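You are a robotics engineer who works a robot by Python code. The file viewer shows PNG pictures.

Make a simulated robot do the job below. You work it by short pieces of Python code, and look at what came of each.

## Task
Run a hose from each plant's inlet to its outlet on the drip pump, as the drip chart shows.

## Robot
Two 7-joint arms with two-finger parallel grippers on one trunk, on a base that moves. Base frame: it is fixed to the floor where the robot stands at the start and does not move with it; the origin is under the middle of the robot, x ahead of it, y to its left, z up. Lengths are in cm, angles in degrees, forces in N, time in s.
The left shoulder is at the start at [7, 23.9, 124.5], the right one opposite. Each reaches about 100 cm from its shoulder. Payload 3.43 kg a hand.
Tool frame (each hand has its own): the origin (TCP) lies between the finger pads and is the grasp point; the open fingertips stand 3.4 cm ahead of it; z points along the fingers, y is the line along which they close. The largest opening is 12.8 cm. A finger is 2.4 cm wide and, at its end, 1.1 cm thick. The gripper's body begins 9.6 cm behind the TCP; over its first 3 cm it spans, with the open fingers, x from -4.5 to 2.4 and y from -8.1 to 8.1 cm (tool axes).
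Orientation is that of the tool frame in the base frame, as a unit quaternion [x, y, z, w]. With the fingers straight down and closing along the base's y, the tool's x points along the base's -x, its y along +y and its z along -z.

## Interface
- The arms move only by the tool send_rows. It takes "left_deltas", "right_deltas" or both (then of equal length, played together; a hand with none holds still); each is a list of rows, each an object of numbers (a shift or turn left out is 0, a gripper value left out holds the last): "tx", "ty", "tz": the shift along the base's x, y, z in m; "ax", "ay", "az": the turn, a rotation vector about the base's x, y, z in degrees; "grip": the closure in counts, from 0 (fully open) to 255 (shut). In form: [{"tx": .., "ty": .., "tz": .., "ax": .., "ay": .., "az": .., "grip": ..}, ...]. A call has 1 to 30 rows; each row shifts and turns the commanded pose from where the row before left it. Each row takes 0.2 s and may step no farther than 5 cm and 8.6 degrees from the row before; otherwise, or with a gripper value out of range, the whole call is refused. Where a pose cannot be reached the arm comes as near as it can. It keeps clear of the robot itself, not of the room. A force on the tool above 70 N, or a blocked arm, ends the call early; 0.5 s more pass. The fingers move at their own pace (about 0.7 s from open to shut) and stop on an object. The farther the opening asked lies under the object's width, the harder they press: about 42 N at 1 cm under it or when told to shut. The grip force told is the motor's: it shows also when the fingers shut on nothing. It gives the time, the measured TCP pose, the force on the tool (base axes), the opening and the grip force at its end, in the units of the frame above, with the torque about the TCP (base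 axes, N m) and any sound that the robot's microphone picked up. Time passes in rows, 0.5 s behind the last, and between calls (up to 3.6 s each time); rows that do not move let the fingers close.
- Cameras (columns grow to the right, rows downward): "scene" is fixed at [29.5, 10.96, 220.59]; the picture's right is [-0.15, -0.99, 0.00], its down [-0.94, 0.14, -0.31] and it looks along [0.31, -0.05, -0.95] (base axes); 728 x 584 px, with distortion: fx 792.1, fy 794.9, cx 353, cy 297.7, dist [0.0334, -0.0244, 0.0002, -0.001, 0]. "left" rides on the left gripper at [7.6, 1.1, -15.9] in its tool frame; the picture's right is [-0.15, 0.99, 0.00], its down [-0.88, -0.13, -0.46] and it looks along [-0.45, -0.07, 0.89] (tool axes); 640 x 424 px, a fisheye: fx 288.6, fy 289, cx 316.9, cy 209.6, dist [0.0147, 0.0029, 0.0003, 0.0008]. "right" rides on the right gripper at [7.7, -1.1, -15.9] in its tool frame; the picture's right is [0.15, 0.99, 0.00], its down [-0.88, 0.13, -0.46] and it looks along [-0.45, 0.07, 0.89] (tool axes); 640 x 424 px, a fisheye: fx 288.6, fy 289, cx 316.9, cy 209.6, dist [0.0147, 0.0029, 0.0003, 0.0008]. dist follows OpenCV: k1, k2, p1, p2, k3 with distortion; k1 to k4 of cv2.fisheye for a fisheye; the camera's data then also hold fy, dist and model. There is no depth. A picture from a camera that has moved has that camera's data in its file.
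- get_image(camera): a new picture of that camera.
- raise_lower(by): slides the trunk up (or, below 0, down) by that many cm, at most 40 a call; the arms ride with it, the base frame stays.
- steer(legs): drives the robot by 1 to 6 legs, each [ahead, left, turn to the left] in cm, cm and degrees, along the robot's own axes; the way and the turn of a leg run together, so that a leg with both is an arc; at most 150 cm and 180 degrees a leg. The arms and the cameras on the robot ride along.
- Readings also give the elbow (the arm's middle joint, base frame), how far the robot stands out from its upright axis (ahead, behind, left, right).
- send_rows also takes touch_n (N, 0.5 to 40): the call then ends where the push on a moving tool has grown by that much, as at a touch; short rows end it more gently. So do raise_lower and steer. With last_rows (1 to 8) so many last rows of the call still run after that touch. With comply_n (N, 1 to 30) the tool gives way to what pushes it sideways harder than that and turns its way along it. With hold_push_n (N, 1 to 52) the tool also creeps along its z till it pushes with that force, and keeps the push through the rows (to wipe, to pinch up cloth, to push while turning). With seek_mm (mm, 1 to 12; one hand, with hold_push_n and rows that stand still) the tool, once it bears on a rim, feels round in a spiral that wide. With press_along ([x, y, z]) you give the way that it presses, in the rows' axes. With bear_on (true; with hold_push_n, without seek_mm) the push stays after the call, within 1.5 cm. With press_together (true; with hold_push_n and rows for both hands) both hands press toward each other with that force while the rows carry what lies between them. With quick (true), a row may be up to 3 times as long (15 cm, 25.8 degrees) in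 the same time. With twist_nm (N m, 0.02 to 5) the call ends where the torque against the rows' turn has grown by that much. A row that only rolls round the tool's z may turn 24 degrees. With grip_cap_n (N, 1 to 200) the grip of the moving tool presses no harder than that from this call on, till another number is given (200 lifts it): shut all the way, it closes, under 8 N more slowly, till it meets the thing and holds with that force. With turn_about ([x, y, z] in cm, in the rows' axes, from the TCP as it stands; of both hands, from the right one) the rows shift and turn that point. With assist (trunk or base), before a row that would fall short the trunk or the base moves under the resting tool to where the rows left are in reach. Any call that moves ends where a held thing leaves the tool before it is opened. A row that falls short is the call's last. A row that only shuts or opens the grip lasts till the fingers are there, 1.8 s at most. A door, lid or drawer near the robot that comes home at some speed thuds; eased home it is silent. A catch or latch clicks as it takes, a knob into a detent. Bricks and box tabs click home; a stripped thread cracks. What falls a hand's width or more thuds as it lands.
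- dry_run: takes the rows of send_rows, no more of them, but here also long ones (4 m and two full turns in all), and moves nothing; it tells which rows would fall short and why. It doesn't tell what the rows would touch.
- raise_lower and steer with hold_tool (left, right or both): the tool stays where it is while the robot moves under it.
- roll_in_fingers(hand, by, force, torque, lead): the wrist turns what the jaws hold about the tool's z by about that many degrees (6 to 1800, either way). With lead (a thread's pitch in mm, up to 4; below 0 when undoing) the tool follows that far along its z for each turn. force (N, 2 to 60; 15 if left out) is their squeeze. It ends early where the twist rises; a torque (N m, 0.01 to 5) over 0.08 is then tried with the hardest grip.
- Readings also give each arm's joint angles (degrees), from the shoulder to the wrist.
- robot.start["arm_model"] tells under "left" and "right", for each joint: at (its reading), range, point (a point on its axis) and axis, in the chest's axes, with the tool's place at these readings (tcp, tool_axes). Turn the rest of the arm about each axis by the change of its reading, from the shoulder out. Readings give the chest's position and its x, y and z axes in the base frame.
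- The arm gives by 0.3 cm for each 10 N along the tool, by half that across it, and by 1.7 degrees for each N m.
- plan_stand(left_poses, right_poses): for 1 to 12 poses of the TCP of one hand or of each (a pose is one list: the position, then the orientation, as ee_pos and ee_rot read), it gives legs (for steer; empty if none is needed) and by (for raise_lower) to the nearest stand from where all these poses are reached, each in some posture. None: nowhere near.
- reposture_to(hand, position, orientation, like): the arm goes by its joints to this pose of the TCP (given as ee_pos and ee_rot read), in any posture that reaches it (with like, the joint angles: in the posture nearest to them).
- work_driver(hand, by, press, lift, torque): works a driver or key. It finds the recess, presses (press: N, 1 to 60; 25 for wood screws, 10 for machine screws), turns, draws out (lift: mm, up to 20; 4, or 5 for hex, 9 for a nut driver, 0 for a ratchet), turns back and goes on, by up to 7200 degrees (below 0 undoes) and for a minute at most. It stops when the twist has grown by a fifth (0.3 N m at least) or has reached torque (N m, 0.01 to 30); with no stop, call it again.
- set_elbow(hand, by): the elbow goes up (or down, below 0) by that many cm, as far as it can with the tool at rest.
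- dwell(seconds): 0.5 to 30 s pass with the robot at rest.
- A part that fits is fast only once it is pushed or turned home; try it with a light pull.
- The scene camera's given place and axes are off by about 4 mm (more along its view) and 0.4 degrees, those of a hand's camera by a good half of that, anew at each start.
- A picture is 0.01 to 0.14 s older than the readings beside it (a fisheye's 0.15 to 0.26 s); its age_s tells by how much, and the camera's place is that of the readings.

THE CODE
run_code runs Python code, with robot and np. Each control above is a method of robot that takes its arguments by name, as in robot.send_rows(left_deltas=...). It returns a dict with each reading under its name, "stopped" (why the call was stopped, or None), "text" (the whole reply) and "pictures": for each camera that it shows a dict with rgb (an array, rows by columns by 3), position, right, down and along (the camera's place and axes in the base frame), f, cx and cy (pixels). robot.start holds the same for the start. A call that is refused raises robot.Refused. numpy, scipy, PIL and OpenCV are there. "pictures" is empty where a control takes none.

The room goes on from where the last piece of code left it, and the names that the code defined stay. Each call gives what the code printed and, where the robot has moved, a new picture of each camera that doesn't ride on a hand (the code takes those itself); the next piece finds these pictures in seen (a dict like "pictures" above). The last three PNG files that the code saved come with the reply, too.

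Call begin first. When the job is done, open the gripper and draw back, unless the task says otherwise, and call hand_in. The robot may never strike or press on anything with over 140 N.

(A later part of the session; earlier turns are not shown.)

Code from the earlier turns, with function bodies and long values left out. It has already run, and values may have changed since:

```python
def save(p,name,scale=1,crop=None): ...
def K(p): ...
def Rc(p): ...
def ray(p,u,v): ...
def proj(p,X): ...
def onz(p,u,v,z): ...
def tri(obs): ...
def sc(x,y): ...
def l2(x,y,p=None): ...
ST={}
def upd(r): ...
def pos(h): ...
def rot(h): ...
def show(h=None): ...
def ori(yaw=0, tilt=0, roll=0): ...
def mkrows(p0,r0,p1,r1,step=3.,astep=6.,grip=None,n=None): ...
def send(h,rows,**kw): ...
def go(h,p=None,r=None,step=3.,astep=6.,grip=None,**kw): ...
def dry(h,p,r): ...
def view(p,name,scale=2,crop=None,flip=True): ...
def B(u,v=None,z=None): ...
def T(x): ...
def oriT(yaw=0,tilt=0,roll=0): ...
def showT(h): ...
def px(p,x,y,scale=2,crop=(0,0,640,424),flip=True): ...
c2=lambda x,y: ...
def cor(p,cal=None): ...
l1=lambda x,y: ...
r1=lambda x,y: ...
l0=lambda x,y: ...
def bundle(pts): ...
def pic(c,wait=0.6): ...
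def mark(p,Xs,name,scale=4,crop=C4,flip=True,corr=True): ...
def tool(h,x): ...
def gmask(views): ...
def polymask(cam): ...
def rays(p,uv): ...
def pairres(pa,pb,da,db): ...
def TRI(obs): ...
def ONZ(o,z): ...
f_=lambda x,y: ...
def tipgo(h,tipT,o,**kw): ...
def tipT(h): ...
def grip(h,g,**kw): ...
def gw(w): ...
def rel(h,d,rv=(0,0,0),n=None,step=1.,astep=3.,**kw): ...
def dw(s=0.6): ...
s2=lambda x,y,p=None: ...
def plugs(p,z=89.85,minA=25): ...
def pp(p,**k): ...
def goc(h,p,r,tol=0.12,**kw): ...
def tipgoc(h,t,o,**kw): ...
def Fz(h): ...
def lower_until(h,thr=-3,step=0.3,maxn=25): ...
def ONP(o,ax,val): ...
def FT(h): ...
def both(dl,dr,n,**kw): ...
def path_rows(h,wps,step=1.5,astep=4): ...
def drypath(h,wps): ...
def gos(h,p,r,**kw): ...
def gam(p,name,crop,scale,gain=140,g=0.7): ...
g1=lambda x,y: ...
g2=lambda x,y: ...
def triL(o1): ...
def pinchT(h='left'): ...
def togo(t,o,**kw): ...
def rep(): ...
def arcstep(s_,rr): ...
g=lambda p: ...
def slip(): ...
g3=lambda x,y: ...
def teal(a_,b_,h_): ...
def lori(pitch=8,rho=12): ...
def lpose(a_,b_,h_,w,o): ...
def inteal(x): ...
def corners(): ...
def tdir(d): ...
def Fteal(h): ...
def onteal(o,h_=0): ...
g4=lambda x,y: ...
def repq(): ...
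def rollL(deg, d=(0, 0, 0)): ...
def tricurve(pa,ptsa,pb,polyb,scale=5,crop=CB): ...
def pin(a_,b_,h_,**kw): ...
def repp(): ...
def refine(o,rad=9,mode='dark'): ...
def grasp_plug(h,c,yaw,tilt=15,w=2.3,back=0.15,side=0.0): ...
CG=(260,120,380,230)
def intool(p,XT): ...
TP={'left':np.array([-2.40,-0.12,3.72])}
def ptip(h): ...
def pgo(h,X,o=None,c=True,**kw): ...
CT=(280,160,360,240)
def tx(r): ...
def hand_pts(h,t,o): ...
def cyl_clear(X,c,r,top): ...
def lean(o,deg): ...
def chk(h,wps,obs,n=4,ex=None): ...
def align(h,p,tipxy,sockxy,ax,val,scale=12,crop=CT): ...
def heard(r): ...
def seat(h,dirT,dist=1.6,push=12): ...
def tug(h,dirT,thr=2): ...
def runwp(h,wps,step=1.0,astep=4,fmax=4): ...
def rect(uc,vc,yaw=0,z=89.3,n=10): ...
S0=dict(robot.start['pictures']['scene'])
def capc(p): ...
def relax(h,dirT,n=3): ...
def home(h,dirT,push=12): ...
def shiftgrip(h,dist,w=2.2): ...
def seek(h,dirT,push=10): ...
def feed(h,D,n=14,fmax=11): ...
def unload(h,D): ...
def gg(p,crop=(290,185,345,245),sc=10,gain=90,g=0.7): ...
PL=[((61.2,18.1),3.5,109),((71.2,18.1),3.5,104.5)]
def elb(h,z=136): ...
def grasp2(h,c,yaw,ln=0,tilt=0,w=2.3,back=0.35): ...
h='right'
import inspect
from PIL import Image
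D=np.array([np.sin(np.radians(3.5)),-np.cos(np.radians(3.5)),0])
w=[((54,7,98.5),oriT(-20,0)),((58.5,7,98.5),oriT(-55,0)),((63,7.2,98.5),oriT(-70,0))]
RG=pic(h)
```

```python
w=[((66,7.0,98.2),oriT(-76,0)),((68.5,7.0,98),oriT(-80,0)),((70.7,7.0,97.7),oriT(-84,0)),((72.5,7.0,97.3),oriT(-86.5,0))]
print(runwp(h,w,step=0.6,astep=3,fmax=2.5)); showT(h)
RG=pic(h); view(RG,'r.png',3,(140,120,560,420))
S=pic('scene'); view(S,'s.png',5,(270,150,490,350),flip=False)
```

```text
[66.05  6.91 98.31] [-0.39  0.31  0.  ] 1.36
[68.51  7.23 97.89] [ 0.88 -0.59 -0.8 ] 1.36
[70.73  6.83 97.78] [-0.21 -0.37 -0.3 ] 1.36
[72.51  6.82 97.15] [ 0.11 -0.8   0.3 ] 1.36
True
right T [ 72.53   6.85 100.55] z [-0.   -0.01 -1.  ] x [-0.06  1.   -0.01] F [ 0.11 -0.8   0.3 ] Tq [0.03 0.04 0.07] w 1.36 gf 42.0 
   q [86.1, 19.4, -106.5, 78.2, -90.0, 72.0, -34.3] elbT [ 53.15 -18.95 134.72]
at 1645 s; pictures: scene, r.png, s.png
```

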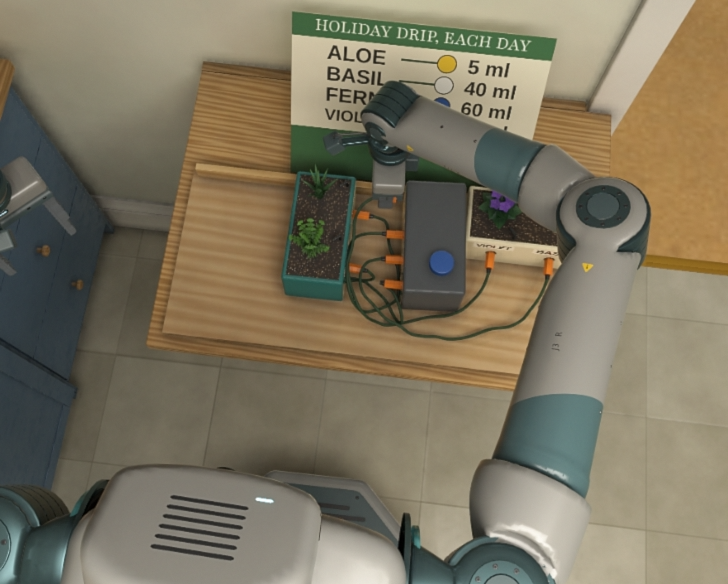

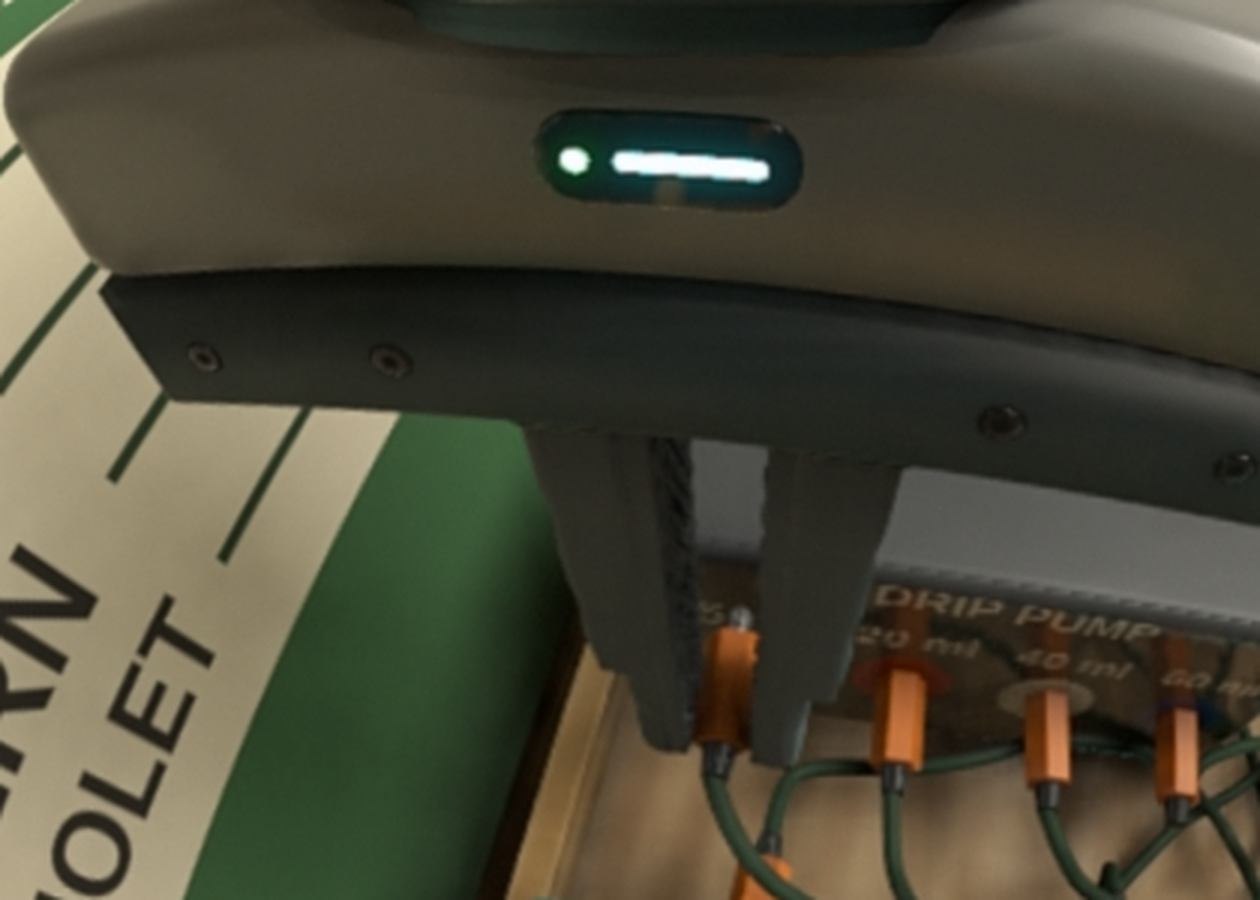

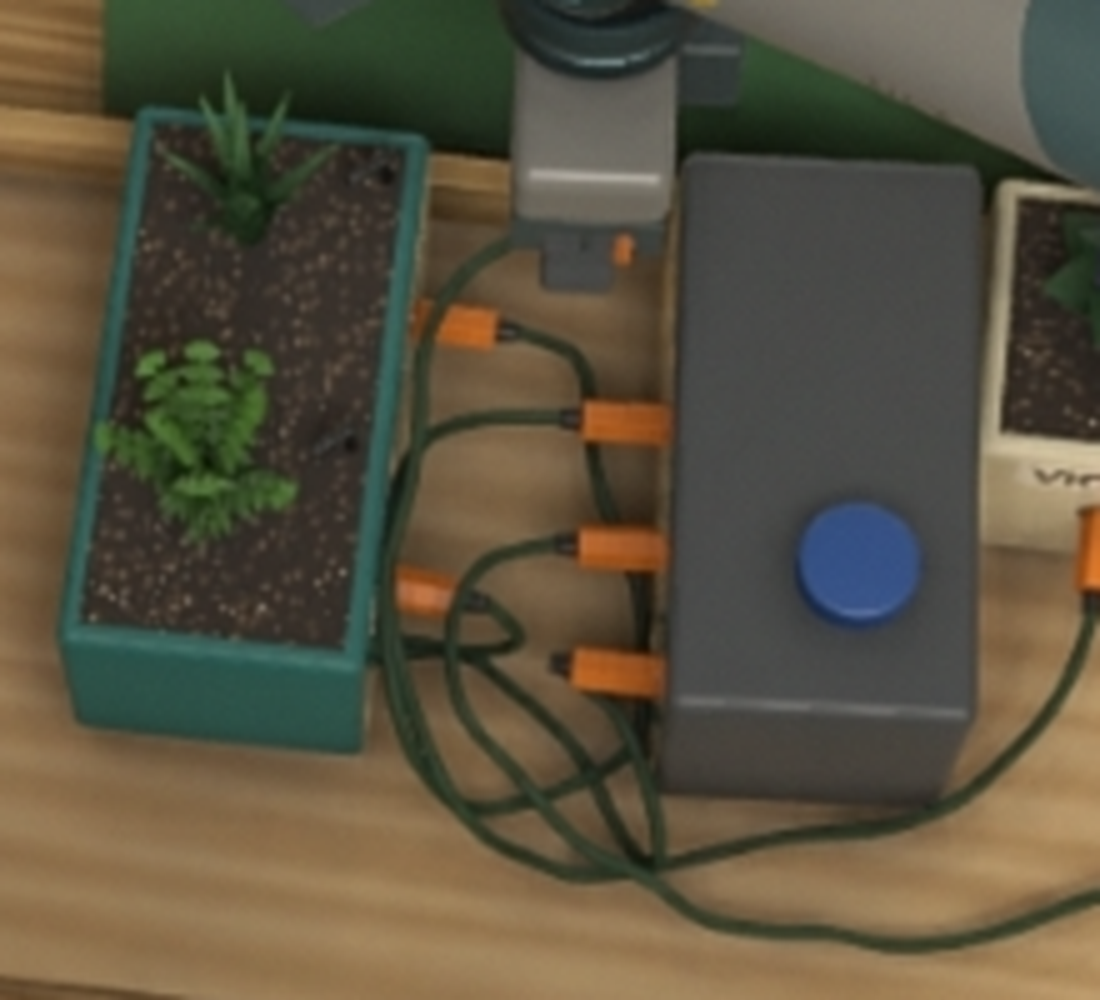

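```python
r=pgo(h,(72.65,4.5,95.2),oriT(-86.5,1.5),touch_n=4); print(r['stopped'] if r else None); dw(0.5); print(ptip(h),FT(h))
r=pgo(h,(72.65,4.45,93.35),oriT(-86.5,1.5),touch_n=4); print(r['stopped'] if r else None)
dw(0.5); showT(h); print(ptip(h))
def bright(n='r.png',g=0.6):
    im=np.array(Image.open(n)).astype(float)/255; Image.fromarray((np.clip(im**g,0,1)*255).astype(np.uint8)).save(n)
A1=pic(h); mark(A1,[tool(h,TP[h]),B(72.7,3.5,93.25)],'r.png',12,CT); bright()
view(A1,'r2.png',4,(220,100,440,300))
```

```text
None
[72.73  4.7  95.33] [0.14 0.24 0.5 ]
None
right T [72.31  6.67 96.26] z [ 0.   -0.03 -1.  ] x [-0.06  1.   -0.03] F [-0.36 -0.2   1.6 ] Tq [0.06 0.04 0.05] w 1.36 gf 41.5 
   q [84.3, 18.0, -109.9, 76.4, -91.4, 68.8, -33.7] elbT [ 53.31 -18.37 133.12] 
[72.61  4.26 93.37]
at 1654 s; pictures: scene, r.png, r2.png
```

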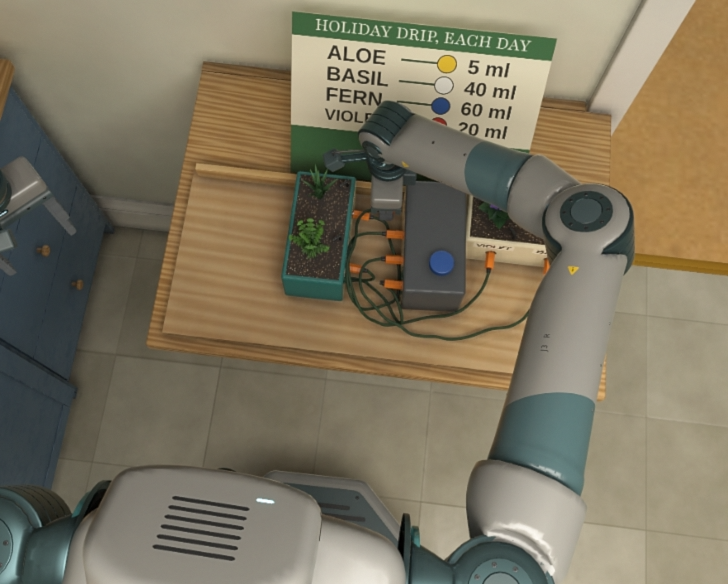

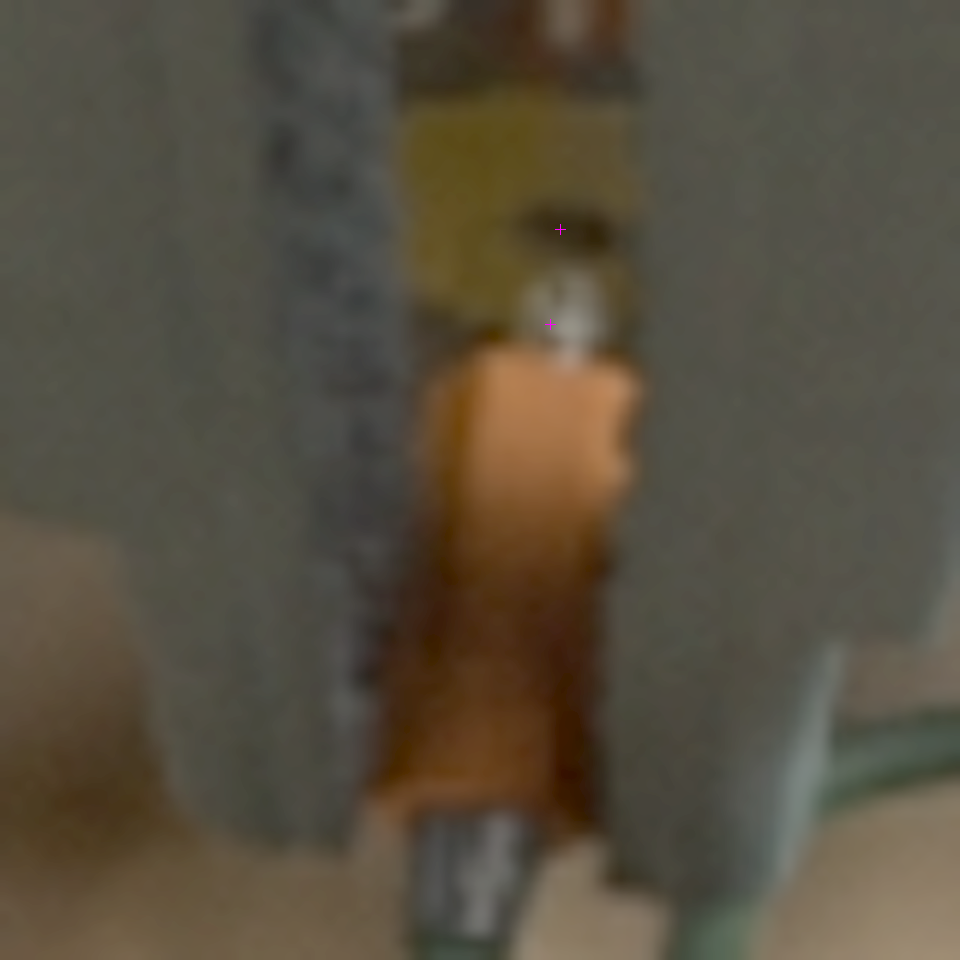

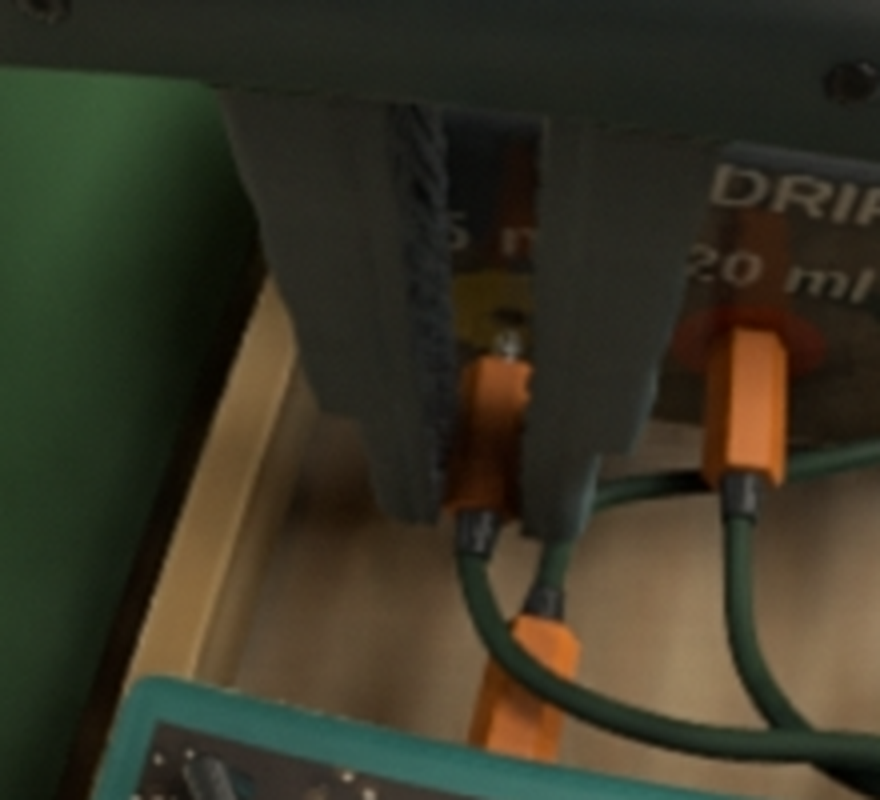

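```python
align(h,A1,(566,315),(568,231),1,3.5)
rel(h,[0.03,0,-0.05],n=1)
r=rel(h,1.1*D,step=0.15,touch_n=4); print(heard(r)); dw(0.5); print(ptip(h),FT(h))
feed(h,D,12,13)
A1=pic(h); view(A1,'r.png',6,(240,130,400,290)); bright()
```

```text
tip [72.53  4.16 93.37] sock [72.65  3.5  93.25] d [ 0.12 -0.66 -0.11]
stopped: stopped in row 5 (right hand): the force on the tool changed by as much as was asked; the commanded pose now lies on the row's line, as far along as the tool got
[]
[72.79  3.97 93.39] [-1.31  0.27  1.5 ]
[72.78  3.92 93.39] [0.83 1.15 2.5 ] [ 0.01 -0.04  0.07] other [ 0.23 -0.46 -0.4 ] []
[72.69  3.81 93.39] [-0.99  0.98  0.3 ] [ 0.11 -0.01  0.  ] other [-0.12  0.07 -0.2 ] []
[72.58  3.76 93.38] [-1.75  3.05  0.7 ] [0.11 0.04 0.03] other [ 0.36  0.2  -0.6 ] []
[72.78  3.71 93.34] [-0.35  3.63 -0.4 ] [0.14 0.04 0.02] other [0.35 0.61 0.6 ] []
[72.78  3.69 93.34] [-0.57  3.68 -0.8 ] [ 0.15  0.03 -0.04] other [ 0.32 -0.02 -0.6 ] []
[72.63  3.54 93.35] [-1.22  4.95  0.1 ] [0.19 0.04 0.01] other [ 0.86 -0.91  0.1 ] []
[72.69  3.58 93.52] [-0.81  6.1  -1.  ] [0.21 0.04 0.05] other [ 0.75 -0.11  0.1 ] []
[72.71  3.53 93.32] [-1.09  8.71  0.8 ] [0.24 0.   0.02] other [-0.52 -0.76  0.4 ] []
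[72.73  3.49 93.33] [-0.7   8.41  0.  ] [0.31 0.02 0.03] other [-0.54  0.48 -0.7 ] []
[72.69  3.37 93.48] [-1.29  9.07  0.4 ] [0.32 0.05 0.03] other [ 0.53 -0.06  0.3 ] []
[72.83  2.97 93.35] [-0.79  6.83 -0.3 ] [0.2  0.01 0.03] other [-0.59 -0.88 -0.7 ] ['heard: snap']
at 1672 s; pictures: scene, r.png
```

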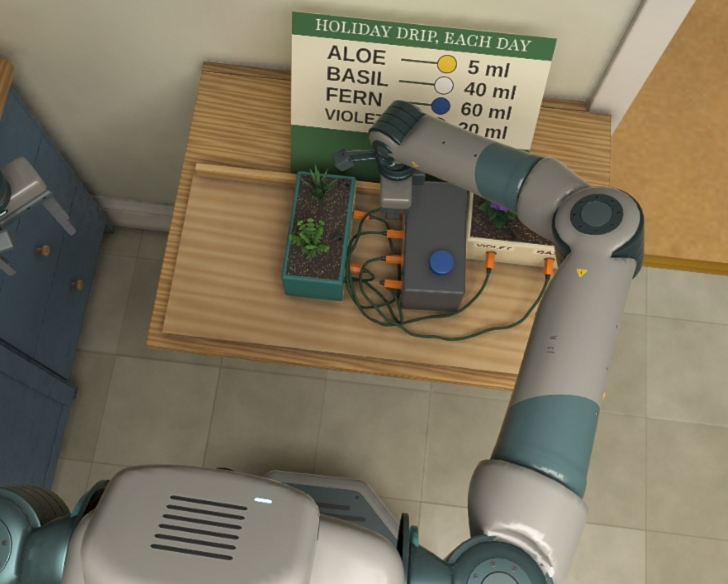

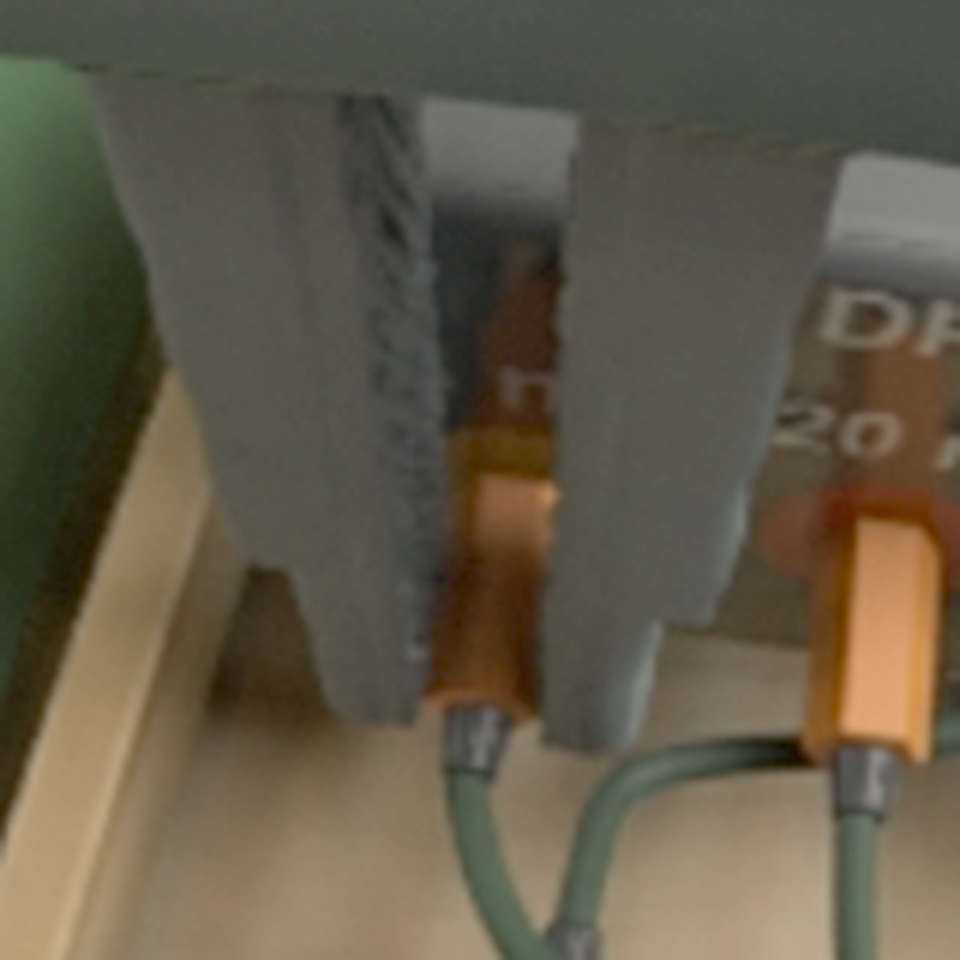

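```python
feed(h,D,5,12)
unload(h,D); relax(h,D); tug(h,D)
print(ptip(h),FT(h))
A1=pic(h); view(A1,'r2.png',6,(240,130,400,290)); bright('r2.png')
```

```text
[72.84  2.96 93.35] [-0.22  7.39  2.1 ] [ 0.22  0.04 -0.02] other [ 0.88 -0.18 -0.3 ] []
[72.79  2.96 93.3 ] [-0.28  6.45  1.9 ] [0.19 0.03 0.04] other [-0.04 -0.22 -1.2 ] []
[72.79  2.91 93.31] [ 0.78  7.14 -0.9 ] [ 0.34 -0.02  0.04] other [-0.29 -0.08  0.1 ] []
[72.92  2.89 93.47] [ 0.07  9.02 -0.2 ] [0.33 0.01 0.  ] other [-0.19 -0.46  0.7 ] []
[72.92  2.87 93.48] [ 0.25  9.9  -0.6 ] [ 0.41 -0.01  0.04] other [-0.1   0.39  0.4 ] []
unloaded [-0.6   1.08 -0.6 ]
relaxed [-1.08  0.95 -0.6 ]
  tug moved 0.02 pull 1.8 []
  tug moved 0.02 pull 4.0 []
[72.93  2.88 93.47] [-0.27 -2.45 -0.2 ]
at 1683 s; pictures: scene, r2.png
```

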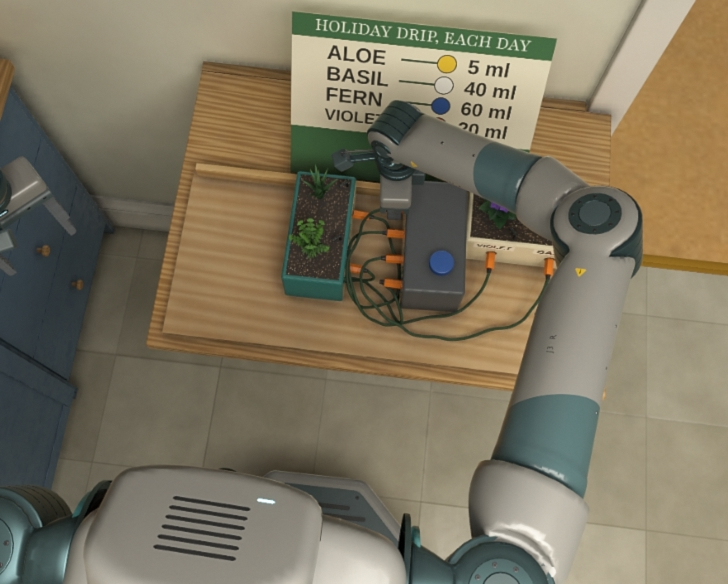

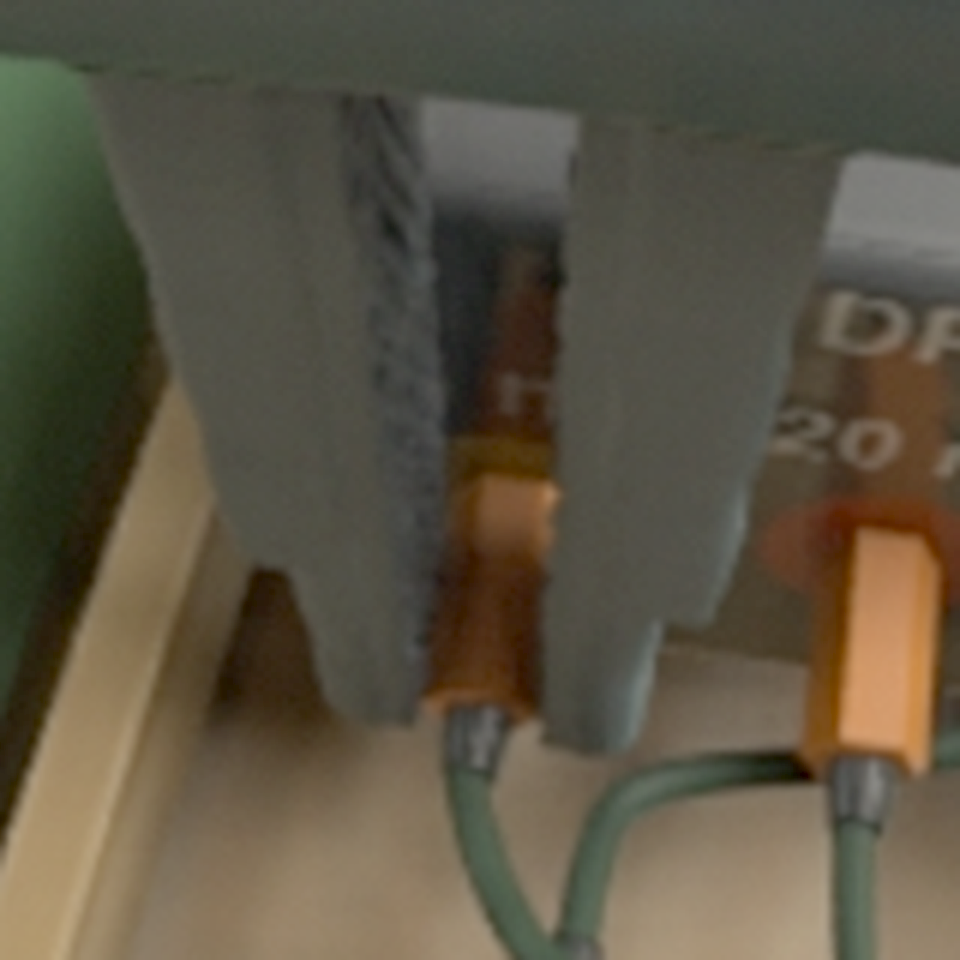

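```python
rel(h,0.3*D,step=0.1); dw(0.5)
feed(h,D,6,13)
unload(h,D); relax(h,D)
grip(h,gw(1.7)); dw(0.5); print(FT(h)); grip(h,gw(2.1)); dw(0.5); print(FT(h))
r=rel(h,[0,0.2,6],step=0.6); dw(0.5); showT(h); print(heard(r))
rel(h,[0,0,3],step=1); grip(h,gw(9))
w=[((66,4,104),oriT(-86.5,0))]; runwp(h,w)
A1=pic(h); view(A1,'r.png',4,(160,80,480,340))
```

```text
[72.94  2.87 93.48] [1.09 5.57 1.  ] [ 0.17 -0.01  0.1 ] other [ 0.13 -0.48 -0.3 ] []
[72.92  2.88 93.47] [0.31 7.74 1.5 ] [ 0.22 -0.02  0.08] other [-0.09 -0.44  0.6 ] []
[72.93  2.88 93.47] [1.17 6.84 1.  ] [ 0.22 -0.    0.06] other [-0.38 -0.52 -0.2 ] []
[72.93  2.85 93.48] [ 0.37  9.83 -1.6 ] [ 0.35 -0.07  0.06] other [-0.35  0.53  1.  ] []
[72.94  2.84 93.48] [ 1.62 10.17 -1.6 ] [ 0.37 -0.02  0.02] other [-0.23  0.46 -1.1 ] []
[72.85  2.67 93.42] [ 1.38 10.31  1.3 ] [ 0.36 -0.02  0.01] other [ 0.52 -0.38  0.  ] []
unloaded [-0.84  0.81  2.5 ]
relaxed [-1.22  0.71  0.5 ]
[ 0.49 -0.28  0.7 ]
[ 0.28  0.49 -0.3 ]
right T [ 72.59   5.37 102.44] z [ 0.   -0.03 -1.  ] x [-0.06  1.   -0.03] F [-0.04 -0.22  0.  ] Tq [-0.01 -0.    0.02] w 2.14 gf 0.1 
   q [89.1, 20.9, -107.6, 80.4, -88.9, 73.5, -33.9] elbT [ 52.94 -19.94 136.58] 
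[]
[ 66.03   3.82 104.31] [ 0.24  0.27 -0.5 ] 8.94
at 1705 s; pictures: scene, r.png
```

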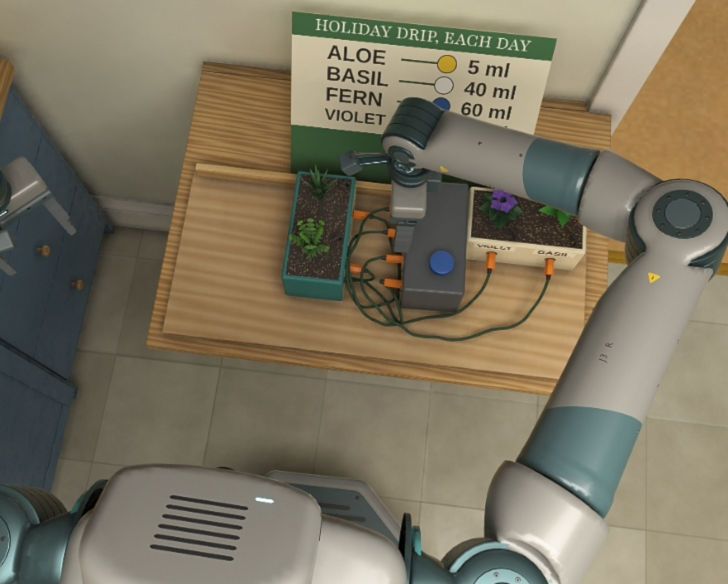

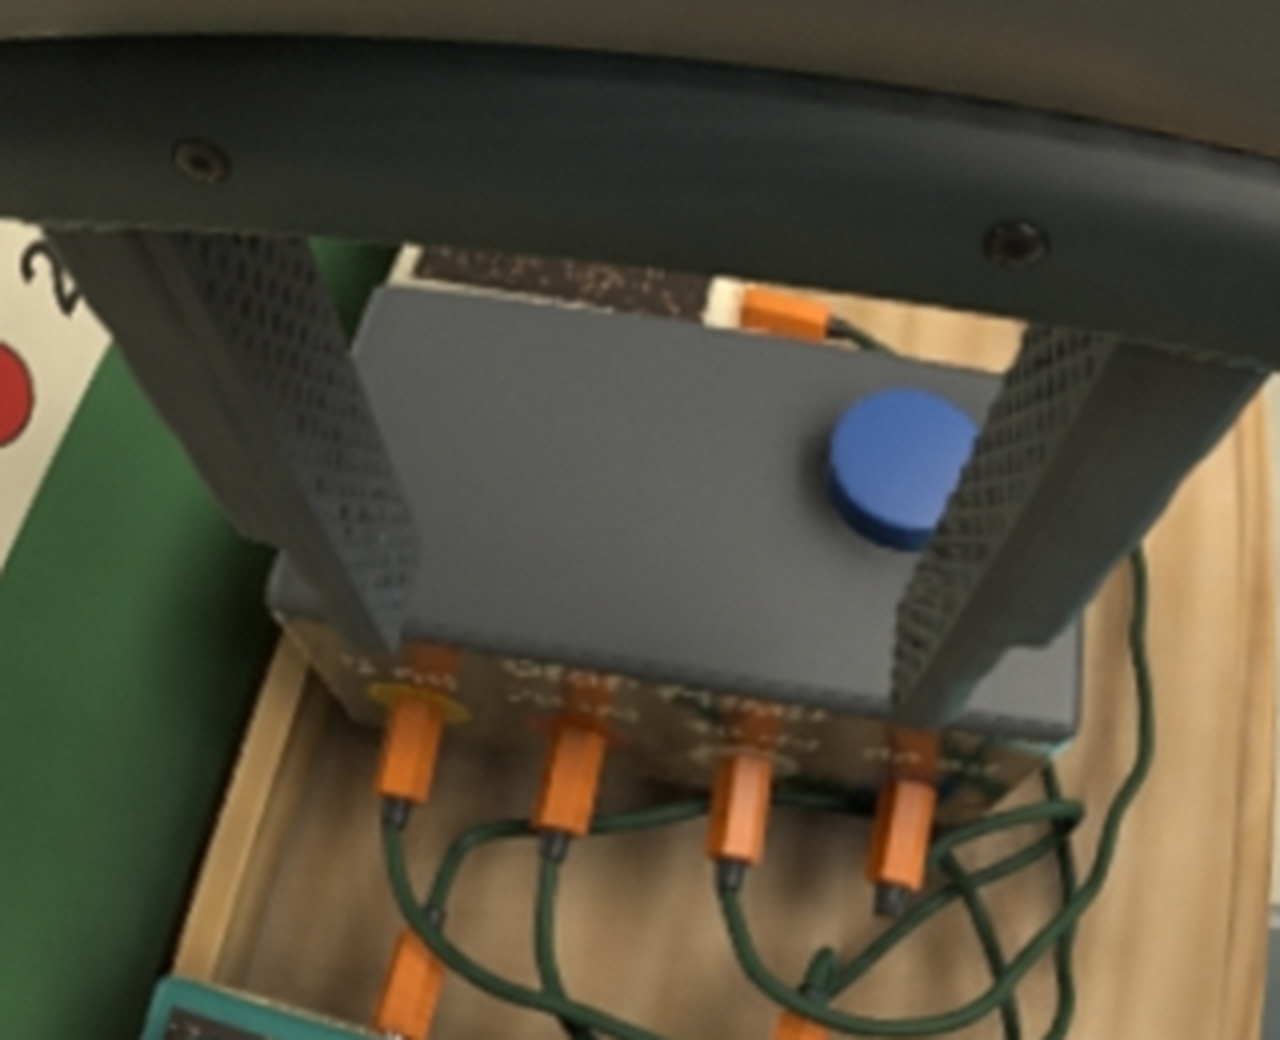

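```python
w=[((56,0,108),oriT(-50,0)),((44,-8,110),oriT(0,0))]
print(drypath(h,w)); runwp(h,w,step=2,astep=6); showT(h)
S=pic('scene')
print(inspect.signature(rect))
CS2=(270,130,600,340)
mark(S,rect(66.2,-2.0,3.5,98.2),'s.png',4,CS2,flip=False)
mark(S0,rect(64.1,2.15,3.5,98.2),'s0.png',4,CS2,flip=False)
```

```text
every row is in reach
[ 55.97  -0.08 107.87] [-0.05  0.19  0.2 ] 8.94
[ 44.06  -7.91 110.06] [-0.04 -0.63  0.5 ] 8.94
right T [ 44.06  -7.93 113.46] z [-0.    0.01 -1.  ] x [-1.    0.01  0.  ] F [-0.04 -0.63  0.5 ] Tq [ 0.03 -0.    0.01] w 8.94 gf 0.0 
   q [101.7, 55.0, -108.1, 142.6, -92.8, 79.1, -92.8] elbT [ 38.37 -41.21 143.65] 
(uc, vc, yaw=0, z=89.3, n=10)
at 1711 s; pictures: scene, s.png, s0.png
```

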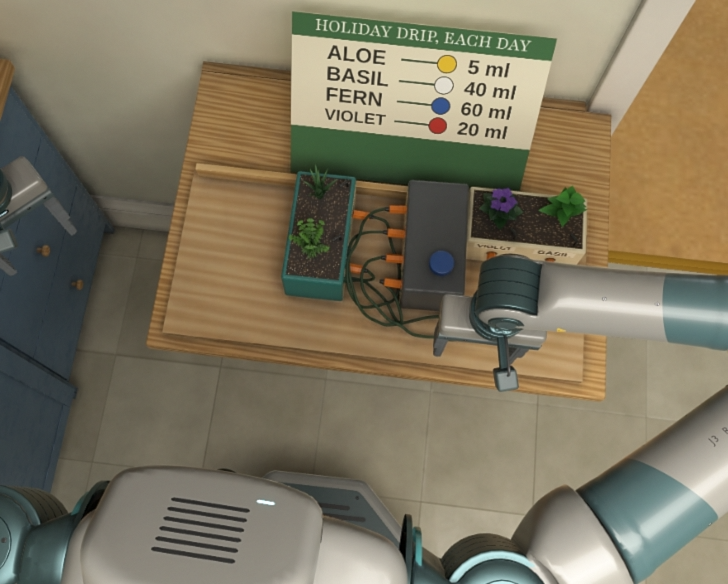

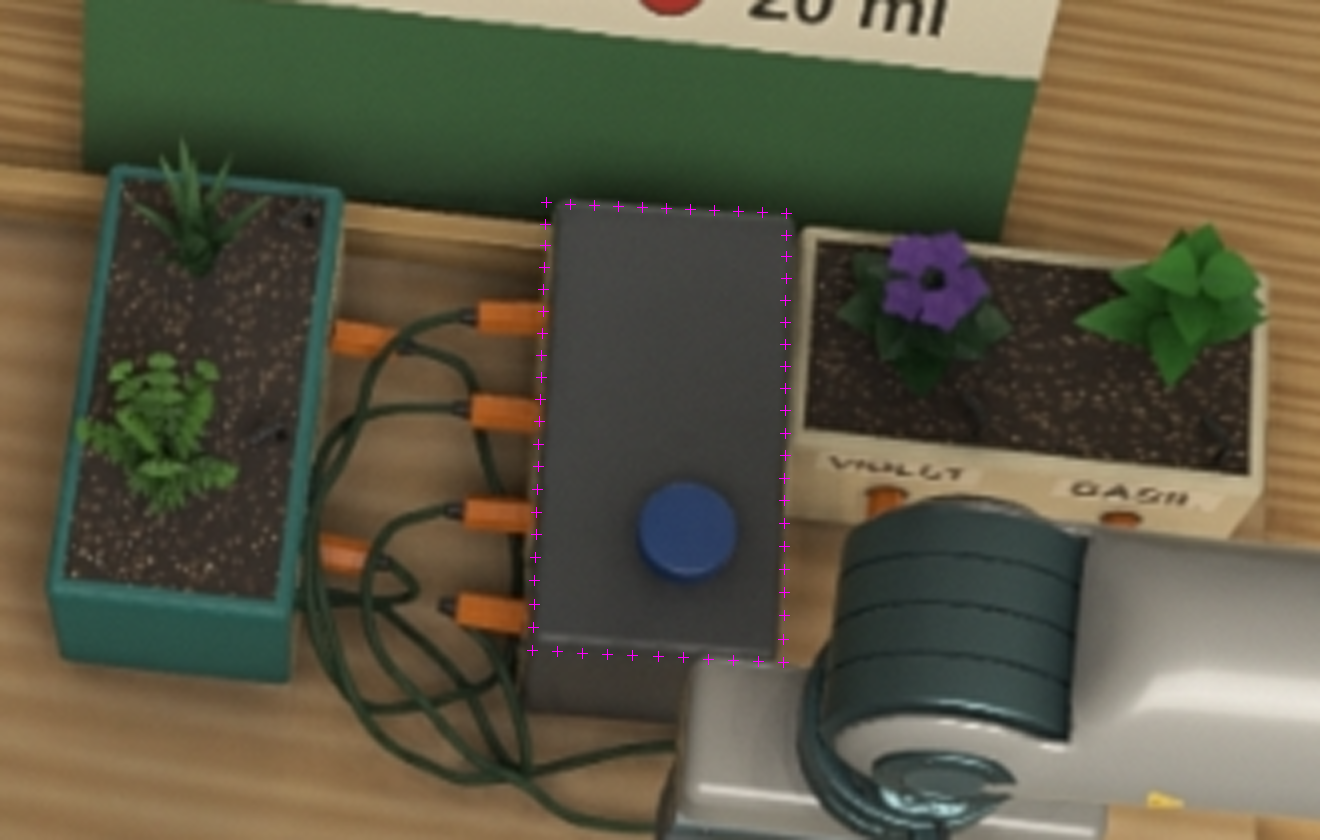

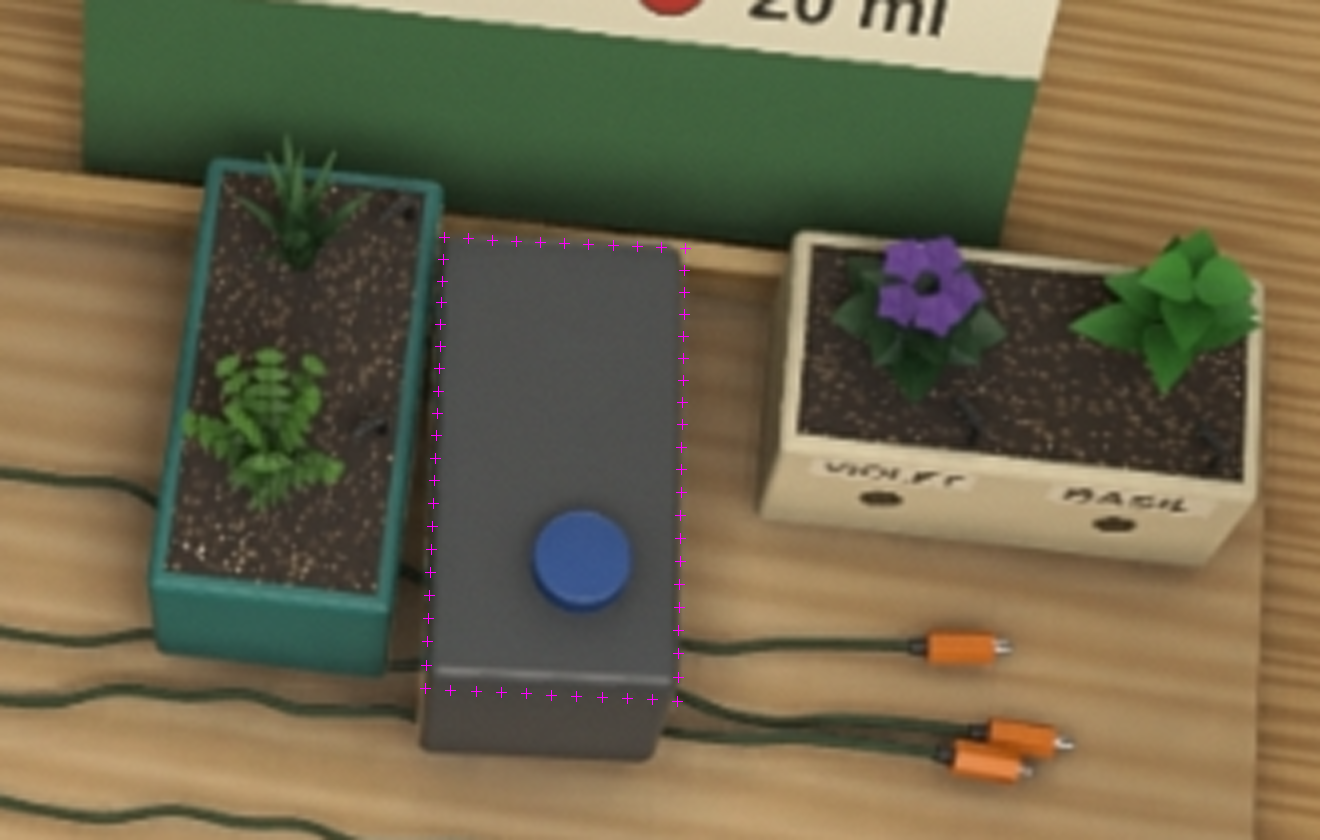

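```python
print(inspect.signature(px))
def P(s,x,y,z): return ONZ(px(s,x,y,4,CS2,flip=False),z)
p0=np.array([P(S0,x,y,98.2) for x,y in [(447,237),(683,247),(672,683),(432,668)]]); p1=np.array([P(S,x,y,98.2) for x,y in [(558,204),(795,216),(778,656),(536,636)]])
print(p0,p1,p1-p0,np.linalg.norm(p1-p0,axis=1), np.linalg.norm((p1-p0).mean(0)))
print('cap',P(S,688,528,99.3)-P(S0,582,558,99.3))
t0=np.array([P(S0,x,y,97.2) for x,y in [(211,158),(443,184),(392,606),(150,582)]]); t1=np.array([P(S,x,y,97.2) for x,y in [(112,166),(343,190),(292,612),(49,588)]])
print(t1-t0,np.linalg.norm(t1-t0,axis=1))
```

```text
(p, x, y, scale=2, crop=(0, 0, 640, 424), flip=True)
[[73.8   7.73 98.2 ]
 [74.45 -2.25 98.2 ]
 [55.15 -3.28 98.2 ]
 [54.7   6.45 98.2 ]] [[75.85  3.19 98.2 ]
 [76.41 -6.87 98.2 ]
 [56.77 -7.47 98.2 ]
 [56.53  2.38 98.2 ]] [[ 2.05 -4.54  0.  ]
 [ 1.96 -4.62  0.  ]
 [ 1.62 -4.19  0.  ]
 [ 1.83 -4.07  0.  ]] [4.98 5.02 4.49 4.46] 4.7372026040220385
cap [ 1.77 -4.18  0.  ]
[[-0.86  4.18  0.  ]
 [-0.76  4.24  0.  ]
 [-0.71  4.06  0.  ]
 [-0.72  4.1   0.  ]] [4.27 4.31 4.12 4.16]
at 1711 s; pictures: none, as the robot has not moved
```

```python
grip(h,0)
w=[((55,-3,106),oriT(2,0)),((63.6,-2.2,101.5),oriT(2.2,0))]
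print(drypath(h,w)); runwp(h,w,step=1.5,astep=4); showT(h)
A1=pic(h); view(A1,'r.png',3,(120,60,520,380))
```

```text
every row is in reach
[ 55.15  -2.9  105.97] [0. 0. 0.] 12.81
[ 63.73  -2.47 101.37] [-0.38 -0.52  0.  ] 12.81
right T [ 63.73  -2.47 104.77] z [ 0.  0. -1.] x [-1.   -0.04 -0.  ] F [-0.38 -0.52  0.  ] Tq [-0.   -0.02  0.02] w 12.81 gf 0.0 
   q [92.1, 36.9, -109.4, 104.3, -93.1, 71.9, -114.4] elbT [ 48.15 -31.26 139.18]
at 1718 s; pictures: scene, r.png
```

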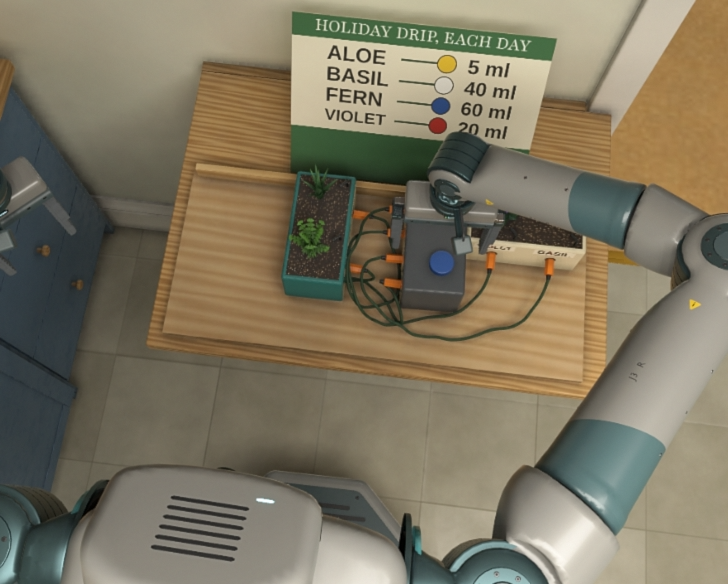

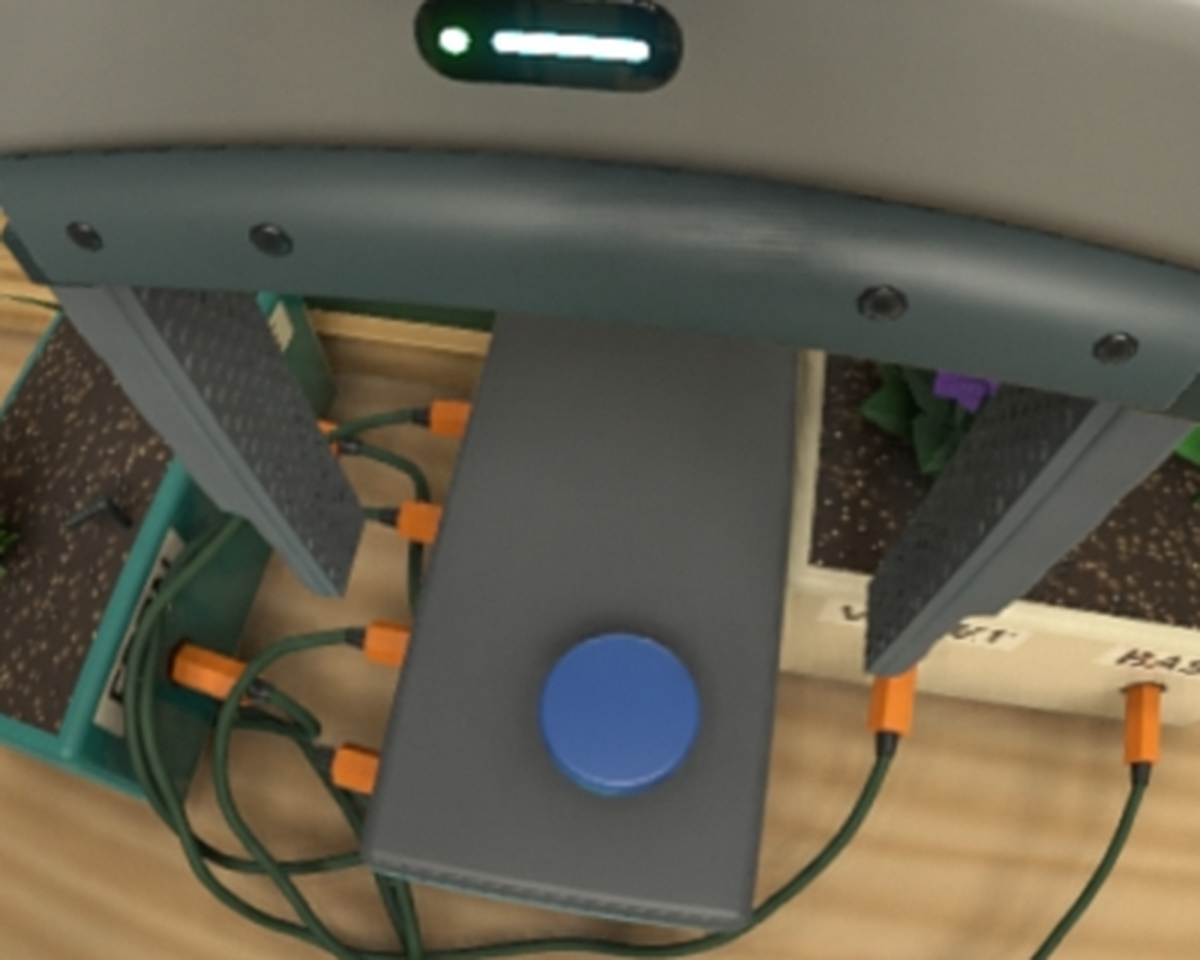

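```python
cr=(120,60,520,380)
E=[ONZ(px(A1,x,y,3,cr),98.0) for x,y in [(492,330),(420,610),(365,850),(797,360),(778,670),(752,910)]]
print(np.array(E))
cw=ONZ(px(A1,800,565,3,cr),97.2); print('cream corner',cw)
```

```text
[[73.47  3.4  98.  ]
 [63.34  2.93 98.  ]
 [56.41  2.68 98.  ]
 [74.18 -6.91 98.  ]
 [63.47 -7.3  98.  ]
 [56.88 -7.51 98.  ]]
cream corner [67.13 -7.72 97.2 ]
at 1718 s; pictures: none, as the robot has not moved
```

```python
grip(h,gw(11.8))
tipgoc(h,(63.3,-2.2,99.3),oriT(2.2,0)); dw(0.5); print(tipT(h),FT(h))
r=rel(h,[0,0,95.3-tipT(h)[2]],step=0.4); dw(0.5); print(tipT(h),FT(h))
for wv in [11.2,10.7]:
    grip(h,gw(wv)); dw(0.5); print(FT(h),ST[h+'_width'])
grip(h,gw(9.3)); dw(0.5); showT(h)
A1=pic(h); view(A1,'r.png',3,(120,60,520,380))
```

```text
[63.32 -2.1  99.29] [0.19 0.05 0.6 ]
[63.38 -2.13 95.26] [ 0.42 -0.41  0.5 ]
[ 0.11  0.75 -0.7 ] 11.2
[ 0.24 -0.14 -0.9 ] 10.68
right T [63.48 -2.12 98.59] z [-0.   -0.01 -1.  ] x [-1.   -0.04  0.  ] F [-1.78 -5.34  0.3 ] Tq [0.35 0.18 0.05] w 10.23 gf 38.7 
   q [86.4, 35.0, -110.9, 101.1, -97.9, 68.3, -113.9] elbT [ 48.58 -29.62 135.5 ]
at 1727 s; pictures: scene, r.png
```

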